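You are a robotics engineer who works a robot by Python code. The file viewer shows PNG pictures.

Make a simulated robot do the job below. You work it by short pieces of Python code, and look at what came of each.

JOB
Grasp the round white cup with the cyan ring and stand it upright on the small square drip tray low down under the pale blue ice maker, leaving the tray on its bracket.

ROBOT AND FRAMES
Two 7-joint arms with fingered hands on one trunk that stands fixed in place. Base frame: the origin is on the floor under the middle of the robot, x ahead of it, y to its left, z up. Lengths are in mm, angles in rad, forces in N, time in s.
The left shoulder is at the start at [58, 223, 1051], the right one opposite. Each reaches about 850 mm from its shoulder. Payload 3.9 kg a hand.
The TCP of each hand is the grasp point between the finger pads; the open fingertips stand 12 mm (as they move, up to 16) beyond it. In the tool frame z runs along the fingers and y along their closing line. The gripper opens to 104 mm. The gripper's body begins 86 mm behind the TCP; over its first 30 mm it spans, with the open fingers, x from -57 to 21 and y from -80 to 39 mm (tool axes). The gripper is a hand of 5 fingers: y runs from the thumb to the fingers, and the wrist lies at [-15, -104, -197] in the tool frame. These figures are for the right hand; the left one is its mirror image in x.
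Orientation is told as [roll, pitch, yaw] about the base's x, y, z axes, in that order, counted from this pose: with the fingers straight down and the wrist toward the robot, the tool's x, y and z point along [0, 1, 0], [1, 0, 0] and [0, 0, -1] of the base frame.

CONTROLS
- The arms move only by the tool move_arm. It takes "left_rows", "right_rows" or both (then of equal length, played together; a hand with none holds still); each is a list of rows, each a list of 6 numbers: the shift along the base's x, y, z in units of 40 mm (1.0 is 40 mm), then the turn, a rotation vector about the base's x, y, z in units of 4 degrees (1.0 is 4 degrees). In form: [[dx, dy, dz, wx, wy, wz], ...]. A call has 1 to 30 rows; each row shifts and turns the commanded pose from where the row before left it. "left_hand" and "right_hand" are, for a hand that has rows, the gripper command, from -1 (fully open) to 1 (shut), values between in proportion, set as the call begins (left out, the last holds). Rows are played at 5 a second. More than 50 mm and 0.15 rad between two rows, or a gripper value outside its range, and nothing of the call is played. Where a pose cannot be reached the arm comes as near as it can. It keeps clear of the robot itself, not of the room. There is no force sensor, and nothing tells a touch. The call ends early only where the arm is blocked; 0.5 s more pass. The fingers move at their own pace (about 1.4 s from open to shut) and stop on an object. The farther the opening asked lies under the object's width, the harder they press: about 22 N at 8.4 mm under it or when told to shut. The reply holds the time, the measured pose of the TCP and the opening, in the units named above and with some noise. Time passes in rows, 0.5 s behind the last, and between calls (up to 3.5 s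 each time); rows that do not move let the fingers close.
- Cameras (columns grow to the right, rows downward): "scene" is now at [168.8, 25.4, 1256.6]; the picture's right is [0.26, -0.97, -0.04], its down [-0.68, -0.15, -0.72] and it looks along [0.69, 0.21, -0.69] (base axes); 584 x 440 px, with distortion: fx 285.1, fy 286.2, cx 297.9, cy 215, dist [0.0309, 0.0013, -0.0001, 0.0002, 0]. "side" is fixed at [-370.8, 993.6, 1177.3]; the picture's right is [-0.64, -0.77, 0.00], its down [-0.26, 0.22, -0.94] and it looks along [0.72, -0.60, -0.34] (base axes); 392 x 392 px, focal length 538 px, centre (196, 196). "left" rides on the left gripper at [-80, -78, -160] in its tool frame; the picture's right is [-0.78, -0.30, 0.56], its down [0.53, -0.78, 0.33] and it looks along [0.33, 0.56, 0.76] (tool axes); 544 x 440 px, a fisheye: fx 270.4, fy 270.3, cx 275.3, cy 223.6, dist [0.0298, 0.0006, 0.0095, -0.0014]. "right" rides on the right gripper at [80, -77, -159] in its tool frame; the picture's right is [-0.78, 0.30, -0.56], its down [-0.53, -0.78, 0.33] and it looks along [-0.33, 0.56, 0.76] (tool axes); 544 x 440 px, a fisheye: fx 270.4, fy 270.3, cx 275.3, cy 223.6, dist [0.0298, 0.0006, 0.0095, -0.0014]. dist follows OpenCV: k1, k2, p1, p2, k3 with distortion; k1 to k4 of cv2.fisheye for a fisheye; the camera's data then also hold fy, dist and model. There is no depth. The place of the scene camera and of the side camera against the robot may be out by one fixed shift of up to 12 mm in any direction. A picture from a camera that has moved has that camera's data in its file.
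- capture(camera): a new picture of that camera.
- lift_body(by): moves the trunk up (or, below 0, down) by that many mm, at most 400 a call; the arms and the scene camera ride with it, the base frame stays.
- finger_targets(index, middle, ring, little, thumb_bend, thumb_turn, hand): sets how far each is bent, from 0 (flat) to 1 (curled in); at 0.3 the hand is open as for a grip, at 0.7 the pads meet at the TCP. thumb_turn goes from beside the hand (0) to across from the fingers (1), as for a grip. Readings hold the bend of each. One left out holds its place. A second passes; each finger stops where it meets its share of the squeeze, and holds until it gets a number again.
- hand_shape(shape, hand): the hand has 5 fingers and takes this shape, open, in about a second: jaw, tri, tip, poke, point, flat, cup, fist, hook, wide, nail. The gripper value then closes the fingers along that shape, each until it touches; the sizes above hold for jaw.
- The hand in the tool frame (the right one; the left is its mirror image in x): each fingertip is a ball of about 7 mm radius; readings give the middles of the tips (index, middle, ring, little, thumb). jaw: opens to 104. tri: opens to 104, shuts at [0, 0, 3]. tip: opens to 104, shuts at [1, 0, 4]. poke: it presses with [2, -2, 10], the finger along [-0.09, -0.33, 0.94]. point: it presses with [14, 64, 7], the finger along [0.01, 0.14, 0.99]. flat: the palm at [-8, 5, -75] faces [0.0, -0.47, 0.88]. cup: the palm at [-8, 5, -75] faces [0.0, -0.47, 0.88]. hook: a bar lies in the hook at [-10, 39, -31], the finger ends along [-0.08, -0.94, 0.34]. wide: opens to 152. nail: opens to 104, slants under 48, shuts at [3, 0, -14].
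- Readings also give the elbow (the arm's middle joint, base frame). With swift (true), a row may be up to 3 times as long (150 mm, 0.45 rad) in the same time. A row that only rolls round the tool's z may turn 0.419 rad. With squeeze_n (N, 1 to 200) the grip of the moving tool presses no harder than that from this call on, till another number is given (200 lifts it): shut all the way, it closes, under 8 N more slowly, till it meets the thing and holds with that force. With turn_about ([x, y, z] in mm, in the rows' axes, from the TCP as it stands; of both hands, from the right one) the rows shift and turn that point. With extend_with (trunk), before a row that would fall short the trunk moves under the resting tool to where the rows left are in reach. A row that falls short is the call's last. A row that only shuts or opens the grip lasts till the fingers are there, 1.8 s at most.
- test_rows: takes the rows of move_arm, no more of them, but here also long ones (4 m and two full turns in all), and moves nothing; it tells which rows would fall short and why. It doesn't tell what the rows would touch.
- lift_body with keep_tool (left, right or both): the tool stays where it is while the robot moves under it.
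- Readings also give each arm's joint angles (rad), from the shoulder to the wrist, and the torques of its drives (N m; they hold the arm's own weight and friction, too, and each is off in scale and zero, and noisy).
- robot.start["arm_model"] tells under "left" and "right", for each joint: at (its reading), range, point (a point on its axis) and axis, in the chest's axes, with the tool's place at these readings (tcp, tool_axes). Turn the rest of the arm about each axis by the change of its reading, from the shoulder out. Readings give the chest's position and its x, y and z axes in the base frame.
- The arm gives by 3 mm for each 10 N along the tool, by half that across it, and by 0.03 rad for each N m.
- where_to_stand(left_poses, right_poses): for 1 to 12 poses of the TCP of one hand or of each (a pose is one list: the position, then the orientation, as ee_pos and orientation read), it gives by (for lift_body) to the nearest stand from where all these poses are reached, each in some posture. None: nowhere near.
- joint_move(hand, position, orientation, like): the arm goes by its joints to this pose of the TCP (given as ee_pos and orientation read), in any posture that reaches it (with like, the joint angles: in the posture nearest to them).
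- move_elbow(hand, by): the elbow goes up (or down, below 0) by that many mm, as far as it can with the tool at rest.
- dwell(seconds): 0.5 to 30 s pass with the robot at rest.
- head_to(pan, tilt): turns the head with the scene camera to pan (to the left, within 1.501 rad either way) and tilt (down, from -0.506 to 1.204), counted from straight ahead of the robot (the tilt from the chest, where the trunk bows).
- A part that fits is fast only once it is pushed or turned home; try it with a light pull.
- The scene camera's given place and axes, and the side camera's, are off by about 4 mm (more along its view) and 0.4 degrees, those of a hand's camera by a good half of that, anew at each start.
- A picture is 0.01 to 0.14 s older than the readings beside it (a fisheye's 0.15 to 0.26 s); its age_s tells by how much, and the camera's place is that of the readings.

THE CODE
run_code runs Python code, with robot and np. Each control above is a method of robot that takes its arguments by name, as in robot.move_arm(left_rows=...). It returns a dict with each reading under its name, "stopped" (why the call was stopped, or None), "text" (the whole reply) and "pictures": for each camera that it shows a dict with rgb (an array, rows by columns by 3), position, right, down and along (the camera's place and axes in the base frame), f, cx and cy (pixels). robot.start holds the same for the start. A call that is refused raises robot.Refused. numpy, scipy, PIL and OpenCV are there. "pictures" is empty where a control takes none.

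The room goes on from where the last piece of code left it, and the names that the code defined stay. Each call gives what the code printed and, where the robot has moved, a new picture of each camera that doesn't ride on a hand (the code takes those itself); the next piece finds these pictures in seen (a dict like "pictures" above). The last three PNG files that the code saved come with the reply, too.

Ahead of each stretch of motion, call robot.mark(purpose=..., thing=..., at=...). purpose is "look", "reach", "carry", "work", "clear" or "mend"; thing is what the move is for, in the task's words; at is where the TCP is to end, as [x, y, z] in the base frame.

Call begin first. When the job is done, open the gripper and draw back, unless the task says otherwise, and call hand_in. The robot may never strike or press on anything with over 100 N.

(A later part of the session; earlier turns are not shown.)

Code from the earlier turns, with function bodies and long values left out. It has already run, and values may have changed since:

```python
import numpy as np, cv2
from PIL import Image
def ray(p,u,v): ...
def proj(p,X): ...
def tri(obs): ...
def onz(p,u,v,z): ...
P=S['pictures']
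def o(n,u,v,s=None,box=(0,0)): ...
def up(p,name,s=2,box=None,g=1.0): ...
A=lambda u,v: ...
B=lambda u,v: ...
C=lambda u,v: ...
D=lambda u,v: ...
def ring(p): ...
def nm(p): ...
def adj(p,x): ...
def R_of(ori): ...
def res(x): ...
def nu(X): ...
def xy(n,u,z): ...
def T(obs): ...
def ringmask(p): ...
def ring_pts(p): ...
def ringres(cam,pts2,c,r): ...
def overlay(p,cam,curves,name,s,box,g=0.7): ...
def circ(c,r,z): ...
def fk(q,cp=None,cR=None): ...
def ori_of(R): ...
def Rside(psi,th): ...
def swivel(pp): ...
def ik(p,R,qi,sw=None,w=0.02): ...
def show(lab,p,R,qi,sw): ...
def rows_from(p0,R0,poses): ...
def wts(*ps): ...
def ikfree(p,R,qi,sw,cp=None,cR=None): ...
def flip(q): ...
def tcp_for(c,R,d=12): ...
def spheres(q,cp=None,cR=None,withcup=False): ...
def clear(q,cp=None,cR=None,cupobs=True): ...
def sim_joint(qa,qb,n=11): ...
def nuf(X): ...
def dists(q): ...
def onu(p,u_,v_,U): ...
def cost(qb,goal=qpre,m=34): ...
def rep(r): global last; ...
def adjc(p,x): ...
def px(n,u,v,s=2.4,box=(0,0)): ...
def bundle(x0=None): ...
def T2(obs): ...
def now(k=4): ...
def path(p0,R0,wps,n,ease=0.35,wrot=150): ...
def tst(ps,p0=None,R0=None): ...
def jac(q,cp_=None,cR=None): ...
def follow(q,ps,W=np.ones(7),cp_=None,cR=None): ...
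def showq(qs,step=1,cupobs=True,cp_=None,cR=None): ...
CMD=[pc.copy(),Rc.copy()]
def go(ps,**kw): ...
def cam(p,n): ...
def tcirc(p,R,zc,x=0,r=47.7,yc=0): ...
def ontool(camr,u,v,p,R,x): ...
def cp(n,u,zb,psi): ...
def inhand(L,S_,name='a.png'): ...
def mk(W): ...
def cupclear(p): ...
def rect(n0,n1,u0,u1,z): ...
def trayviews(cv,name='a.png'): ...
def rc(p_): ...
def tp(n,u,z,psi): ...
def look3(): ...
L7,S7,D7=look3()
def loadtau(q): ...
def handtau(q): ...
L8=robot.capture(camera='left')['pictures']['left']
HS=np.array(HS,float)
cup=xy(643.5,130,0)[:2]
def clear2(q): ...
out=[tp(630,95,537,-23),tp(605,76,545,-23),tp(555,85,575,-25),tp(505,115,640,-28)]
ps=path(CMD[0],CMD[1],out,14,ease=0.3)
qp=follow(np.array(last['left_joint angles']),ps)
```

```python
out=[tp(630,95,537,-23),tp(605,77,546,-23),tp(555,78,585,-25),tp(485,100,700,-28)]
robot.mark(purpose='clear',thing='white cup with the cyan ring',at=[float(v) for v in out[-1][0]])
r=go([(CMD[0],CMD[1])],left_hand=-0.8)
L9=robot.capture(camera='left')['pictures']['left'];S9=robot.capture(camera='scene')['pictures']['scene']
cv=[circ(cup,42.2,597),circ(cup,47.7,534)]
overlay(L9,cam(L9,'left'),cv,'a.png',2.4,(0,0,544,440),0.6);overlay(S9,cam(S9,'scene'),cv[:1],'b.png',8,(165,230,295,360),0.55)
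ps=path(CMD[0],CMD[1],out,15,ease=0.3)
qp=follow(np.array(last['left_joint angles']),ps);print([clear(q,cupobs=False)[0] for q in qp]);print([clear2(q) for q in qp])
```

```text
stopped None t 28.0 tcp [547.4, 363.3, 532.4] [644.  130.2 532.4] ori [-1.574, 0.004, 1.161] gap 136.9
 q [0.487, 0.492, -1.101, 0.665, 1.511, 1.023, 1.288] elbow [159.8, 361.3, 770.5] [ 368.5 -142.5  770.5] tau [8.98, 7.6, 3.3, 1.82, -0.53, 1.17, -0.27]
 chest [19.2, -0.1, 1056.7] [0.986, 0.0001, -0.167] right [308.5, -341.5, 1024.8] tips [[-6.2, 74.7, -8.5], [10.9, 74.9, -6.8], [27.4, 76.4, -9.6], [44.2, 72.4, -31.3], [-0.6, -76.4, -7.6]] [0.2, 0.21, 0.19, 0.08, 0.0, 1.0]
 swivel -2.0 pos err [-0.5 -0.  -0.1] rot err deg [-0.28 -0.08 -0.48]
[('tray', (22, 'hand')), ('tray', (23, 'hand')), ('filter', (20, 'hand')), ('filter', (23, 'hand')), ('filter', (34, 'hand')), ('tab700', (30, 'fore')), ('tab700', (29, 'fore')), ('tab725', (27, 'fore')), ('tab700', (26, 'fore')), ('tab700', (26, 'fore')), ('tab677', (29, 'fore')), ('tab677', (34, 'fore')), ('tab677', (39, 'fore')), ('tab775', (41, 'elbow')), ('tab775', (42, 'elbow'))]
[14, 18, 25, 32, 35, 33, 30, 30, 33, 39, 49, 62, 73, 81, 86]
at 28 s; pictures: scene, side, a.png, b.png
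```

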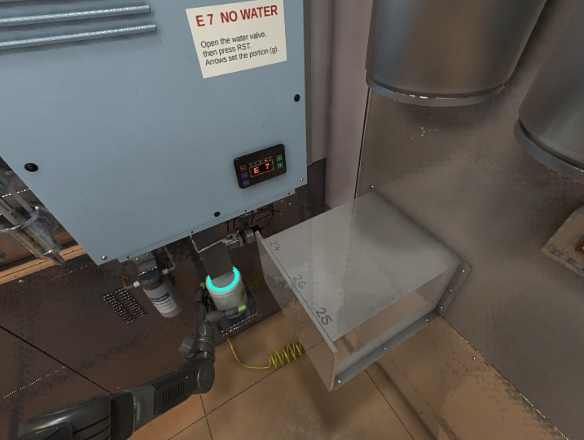

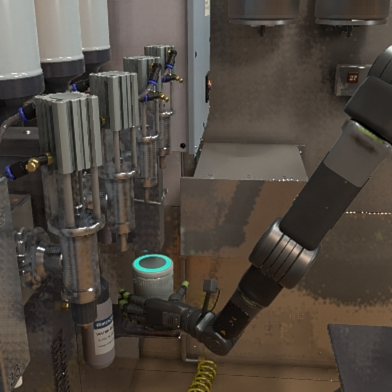

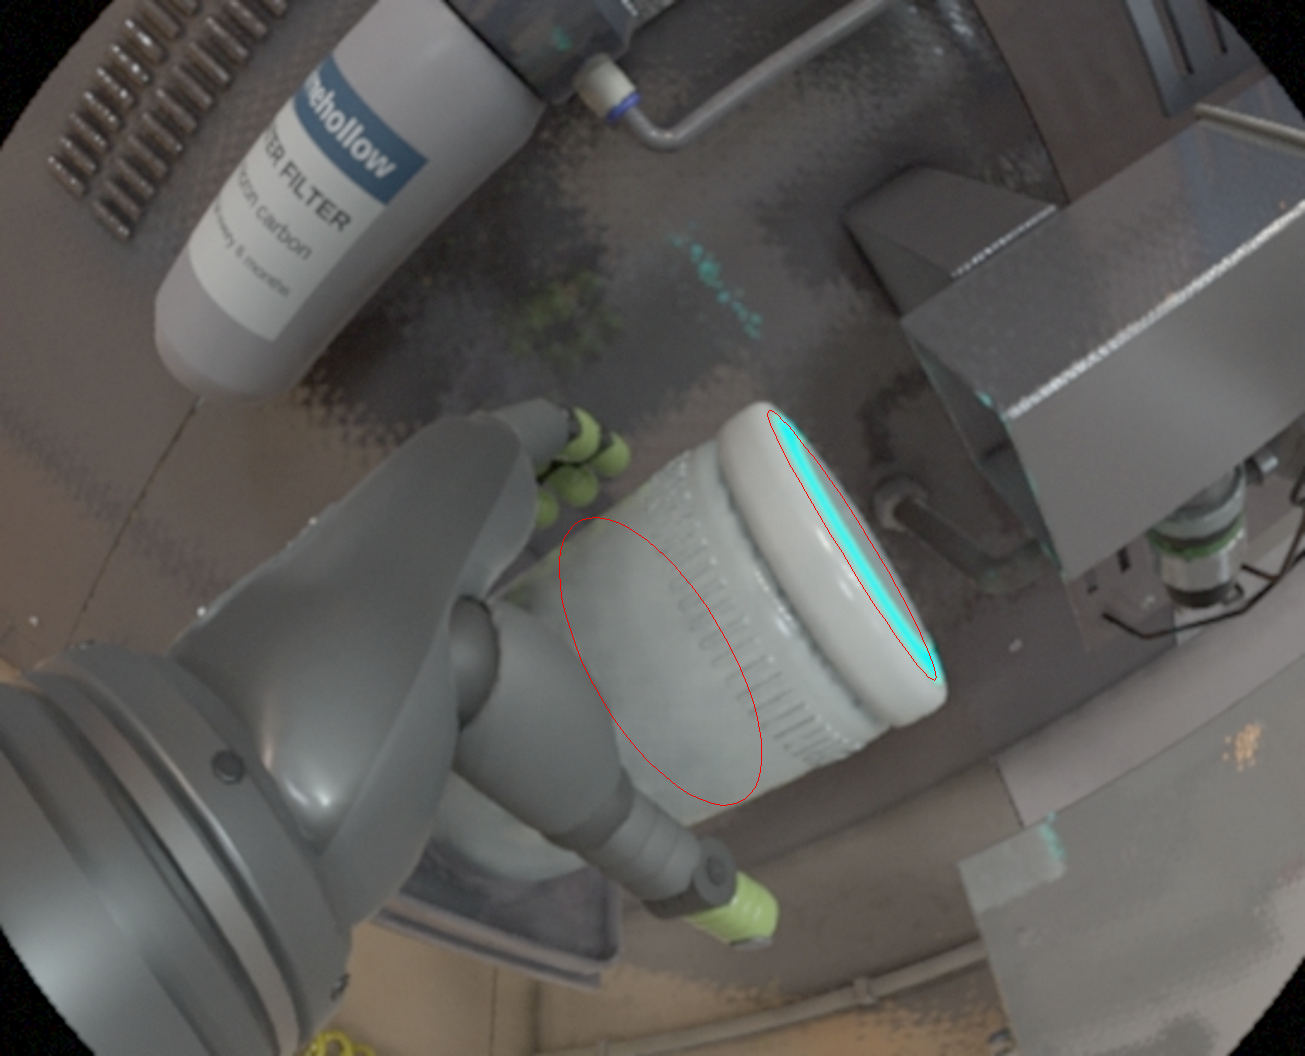

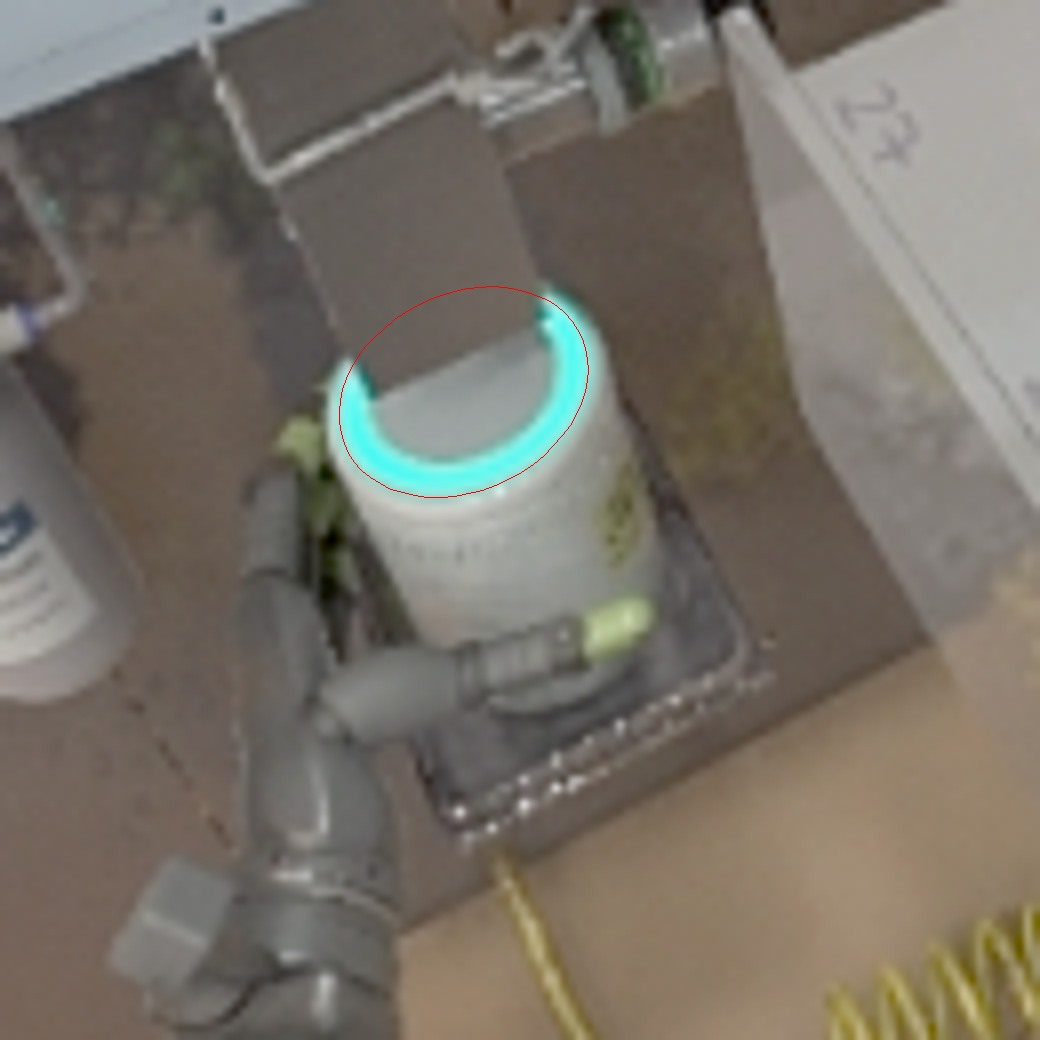

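```python
r=go(ps)
LA=robot.capture(camera='left')['pictures']['left'];SA=robot.capture(camera='scene')['pictures']['scene'];DA=robot.capture(camera='side')['pictures']['side']
cv=[circ(cup,42.2,597),rect(578,710,72,188,456.5)]
overlay(LA,cam(LA,'left'),cv,'a.png',2.4,(0,0,544,440),0.6)
overlay(SA,cam(SA,'scene'),cv,'b.png',8,(165,230,295,360),0.55)
overlay(DA,cam(DA,'side'),cv,'c.png',8,(95,230,225,360),0.55)
```

```text
stopped None t 31.6 tcp [413.9, 272.9, 700.6] [485.6  99.7 700.6] ori [-1.572, 0.002, 1.084] gap 136.9
 q [0.091, 0.979, -1.026, 1.937, 1.805, 1.241, 0.559] elbow [51.5, 483.2, 853.6] [ 378.1 -305.3  853.6] tau [3.78, 9.51, 4.29, 4.46, -1.26, 0.6, -0.25]
 chest [16.8, -0.3, 1055.4] [0.986, 0.0001, -0.1667] right [305.8, -341.3, 1024.7] tips [[-6.2, 74.7, -8.5], [10.9, 76.3, -6.4], [27.4, 76.4, -9.6], [44.2, 72.4, -31.3], [-0.6, -76.4, -7.6]] [0.2, 0.21, 0.19, 0.08, 0.0, 1.0]
 swivel 2.4 pos err [0.2 0.7 0.6] rot err deg [-0.13 -0.01  0.11]
at 32 s; pictures: scene, side, a.png, b.png, c.png
```

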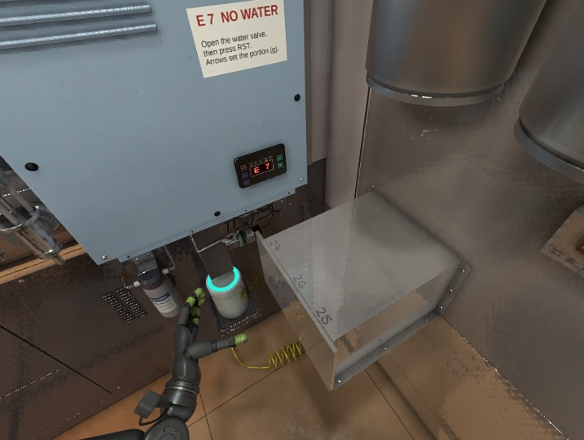

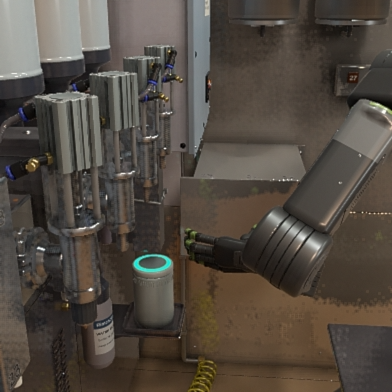

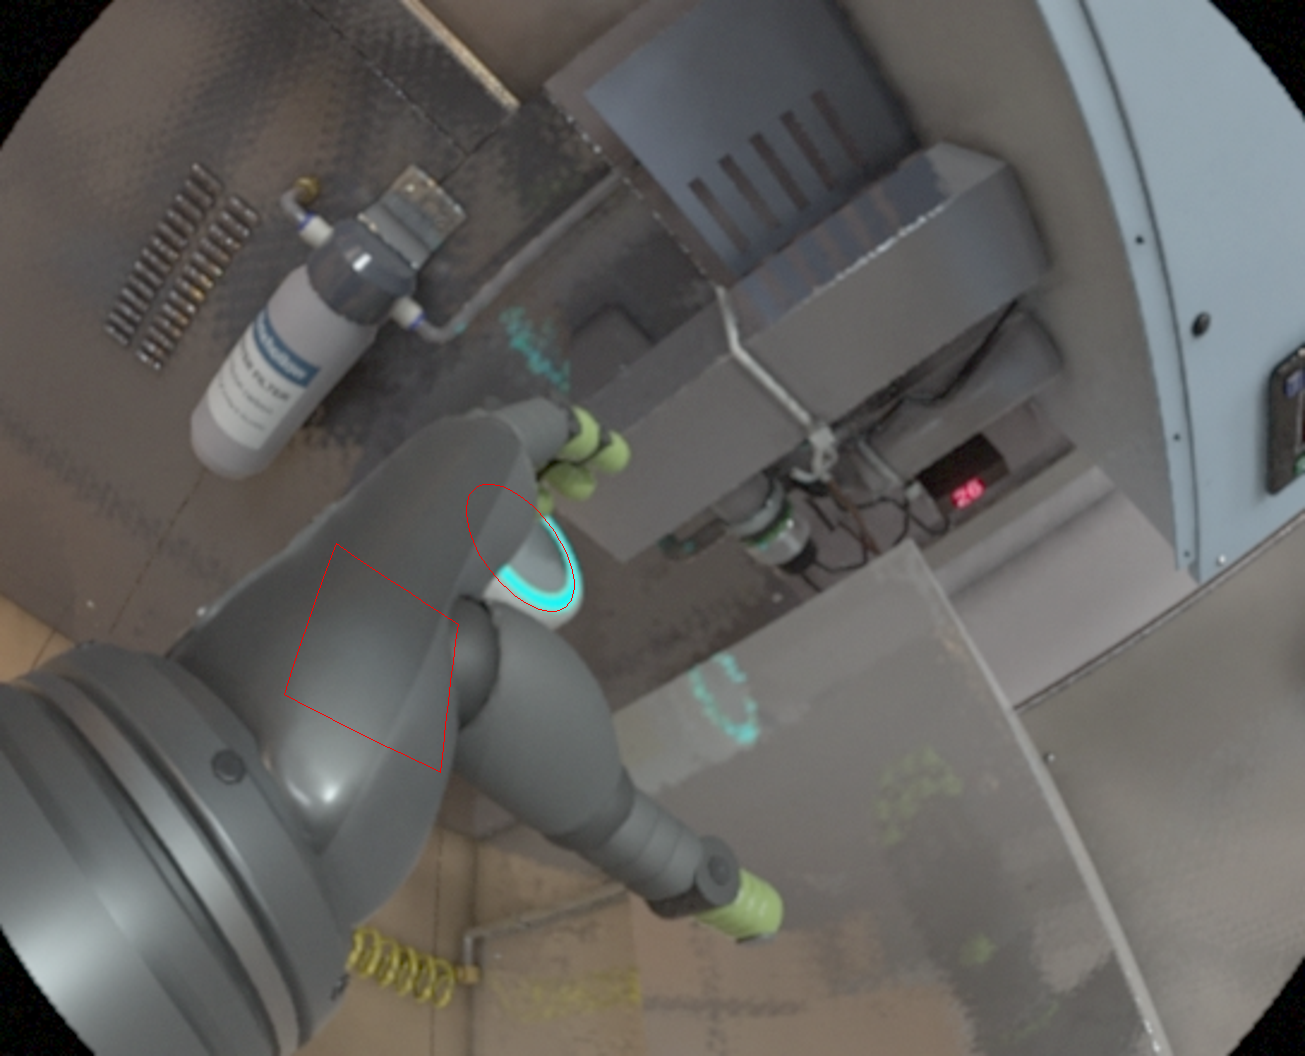

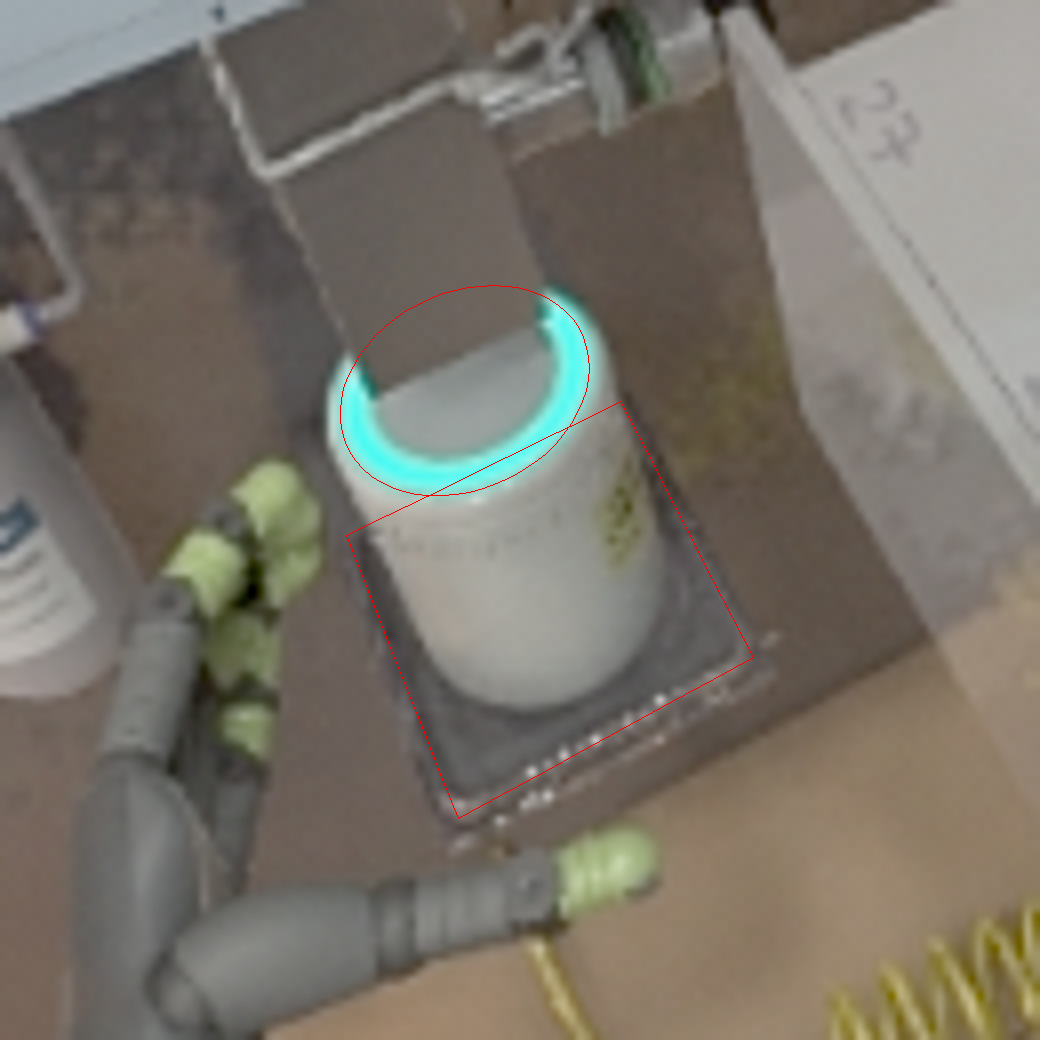

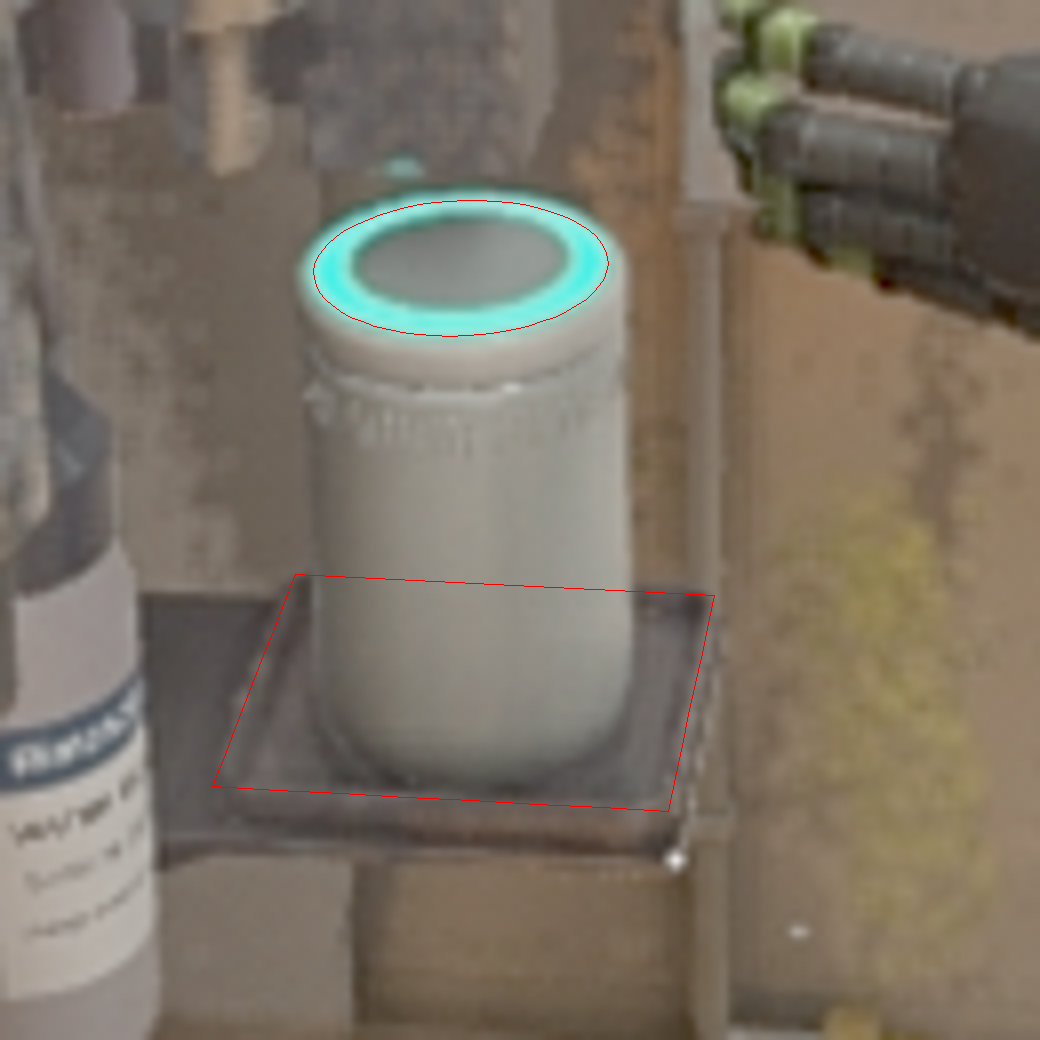

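```python
def crop(p,box,s): 
    im=Image.fromarray((((np.asarray(p['rgb'])/255.)**0.7)*255).astype(np.uint8)).crop(box);return np.array(im.resize((im.width*s,im.height*s),Image.BICUBIC))
Image.fromarray(np.hstack([crop(P['side'],(90,30,220,220),5),crop(DA,(90,30,220,220),5)])).save('a.png')
```

```text
at 32 s; pictures: a.png
```

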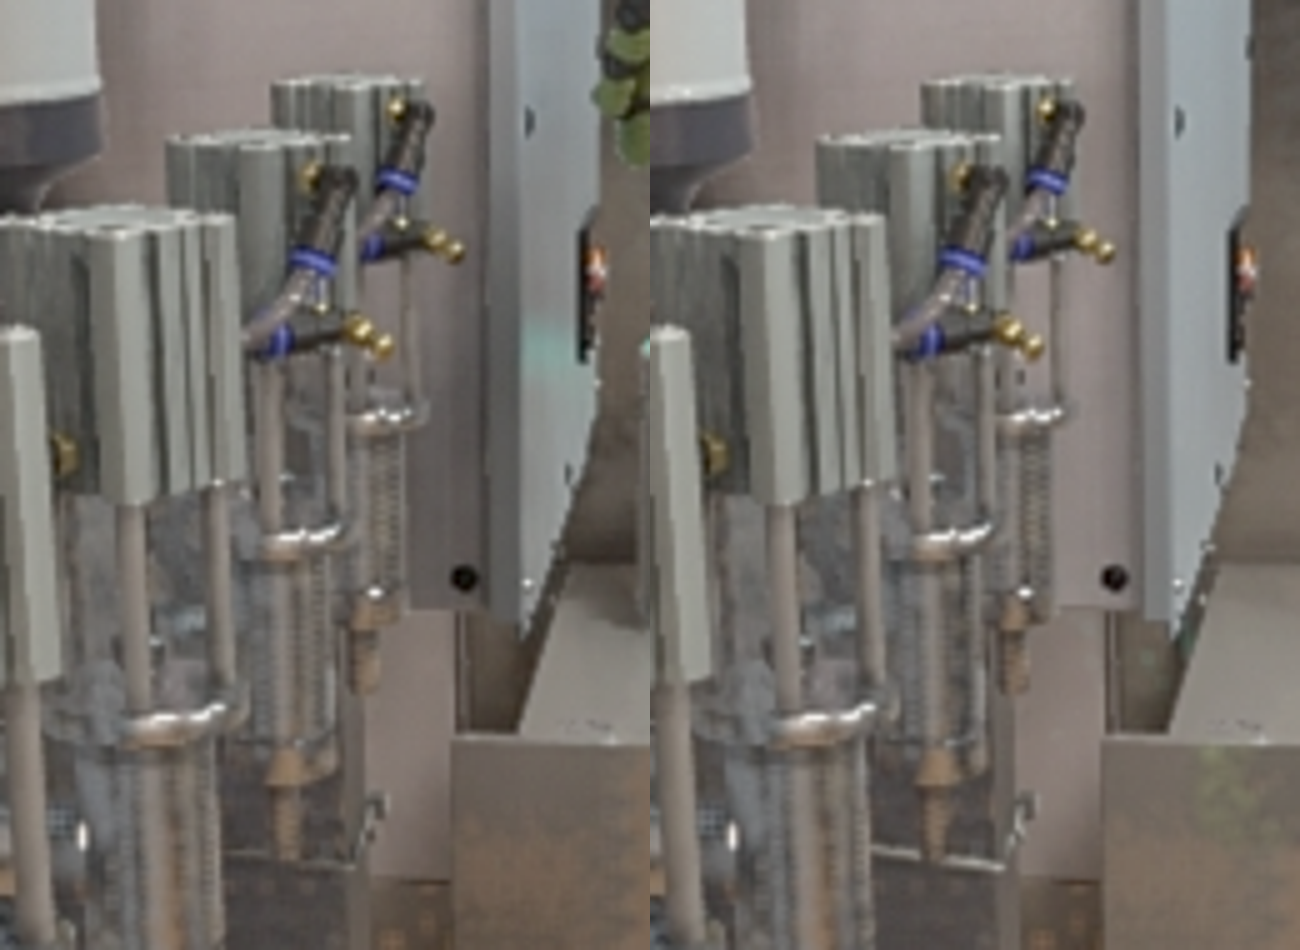

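Request:
hand_in()

```text
Handed in.
```

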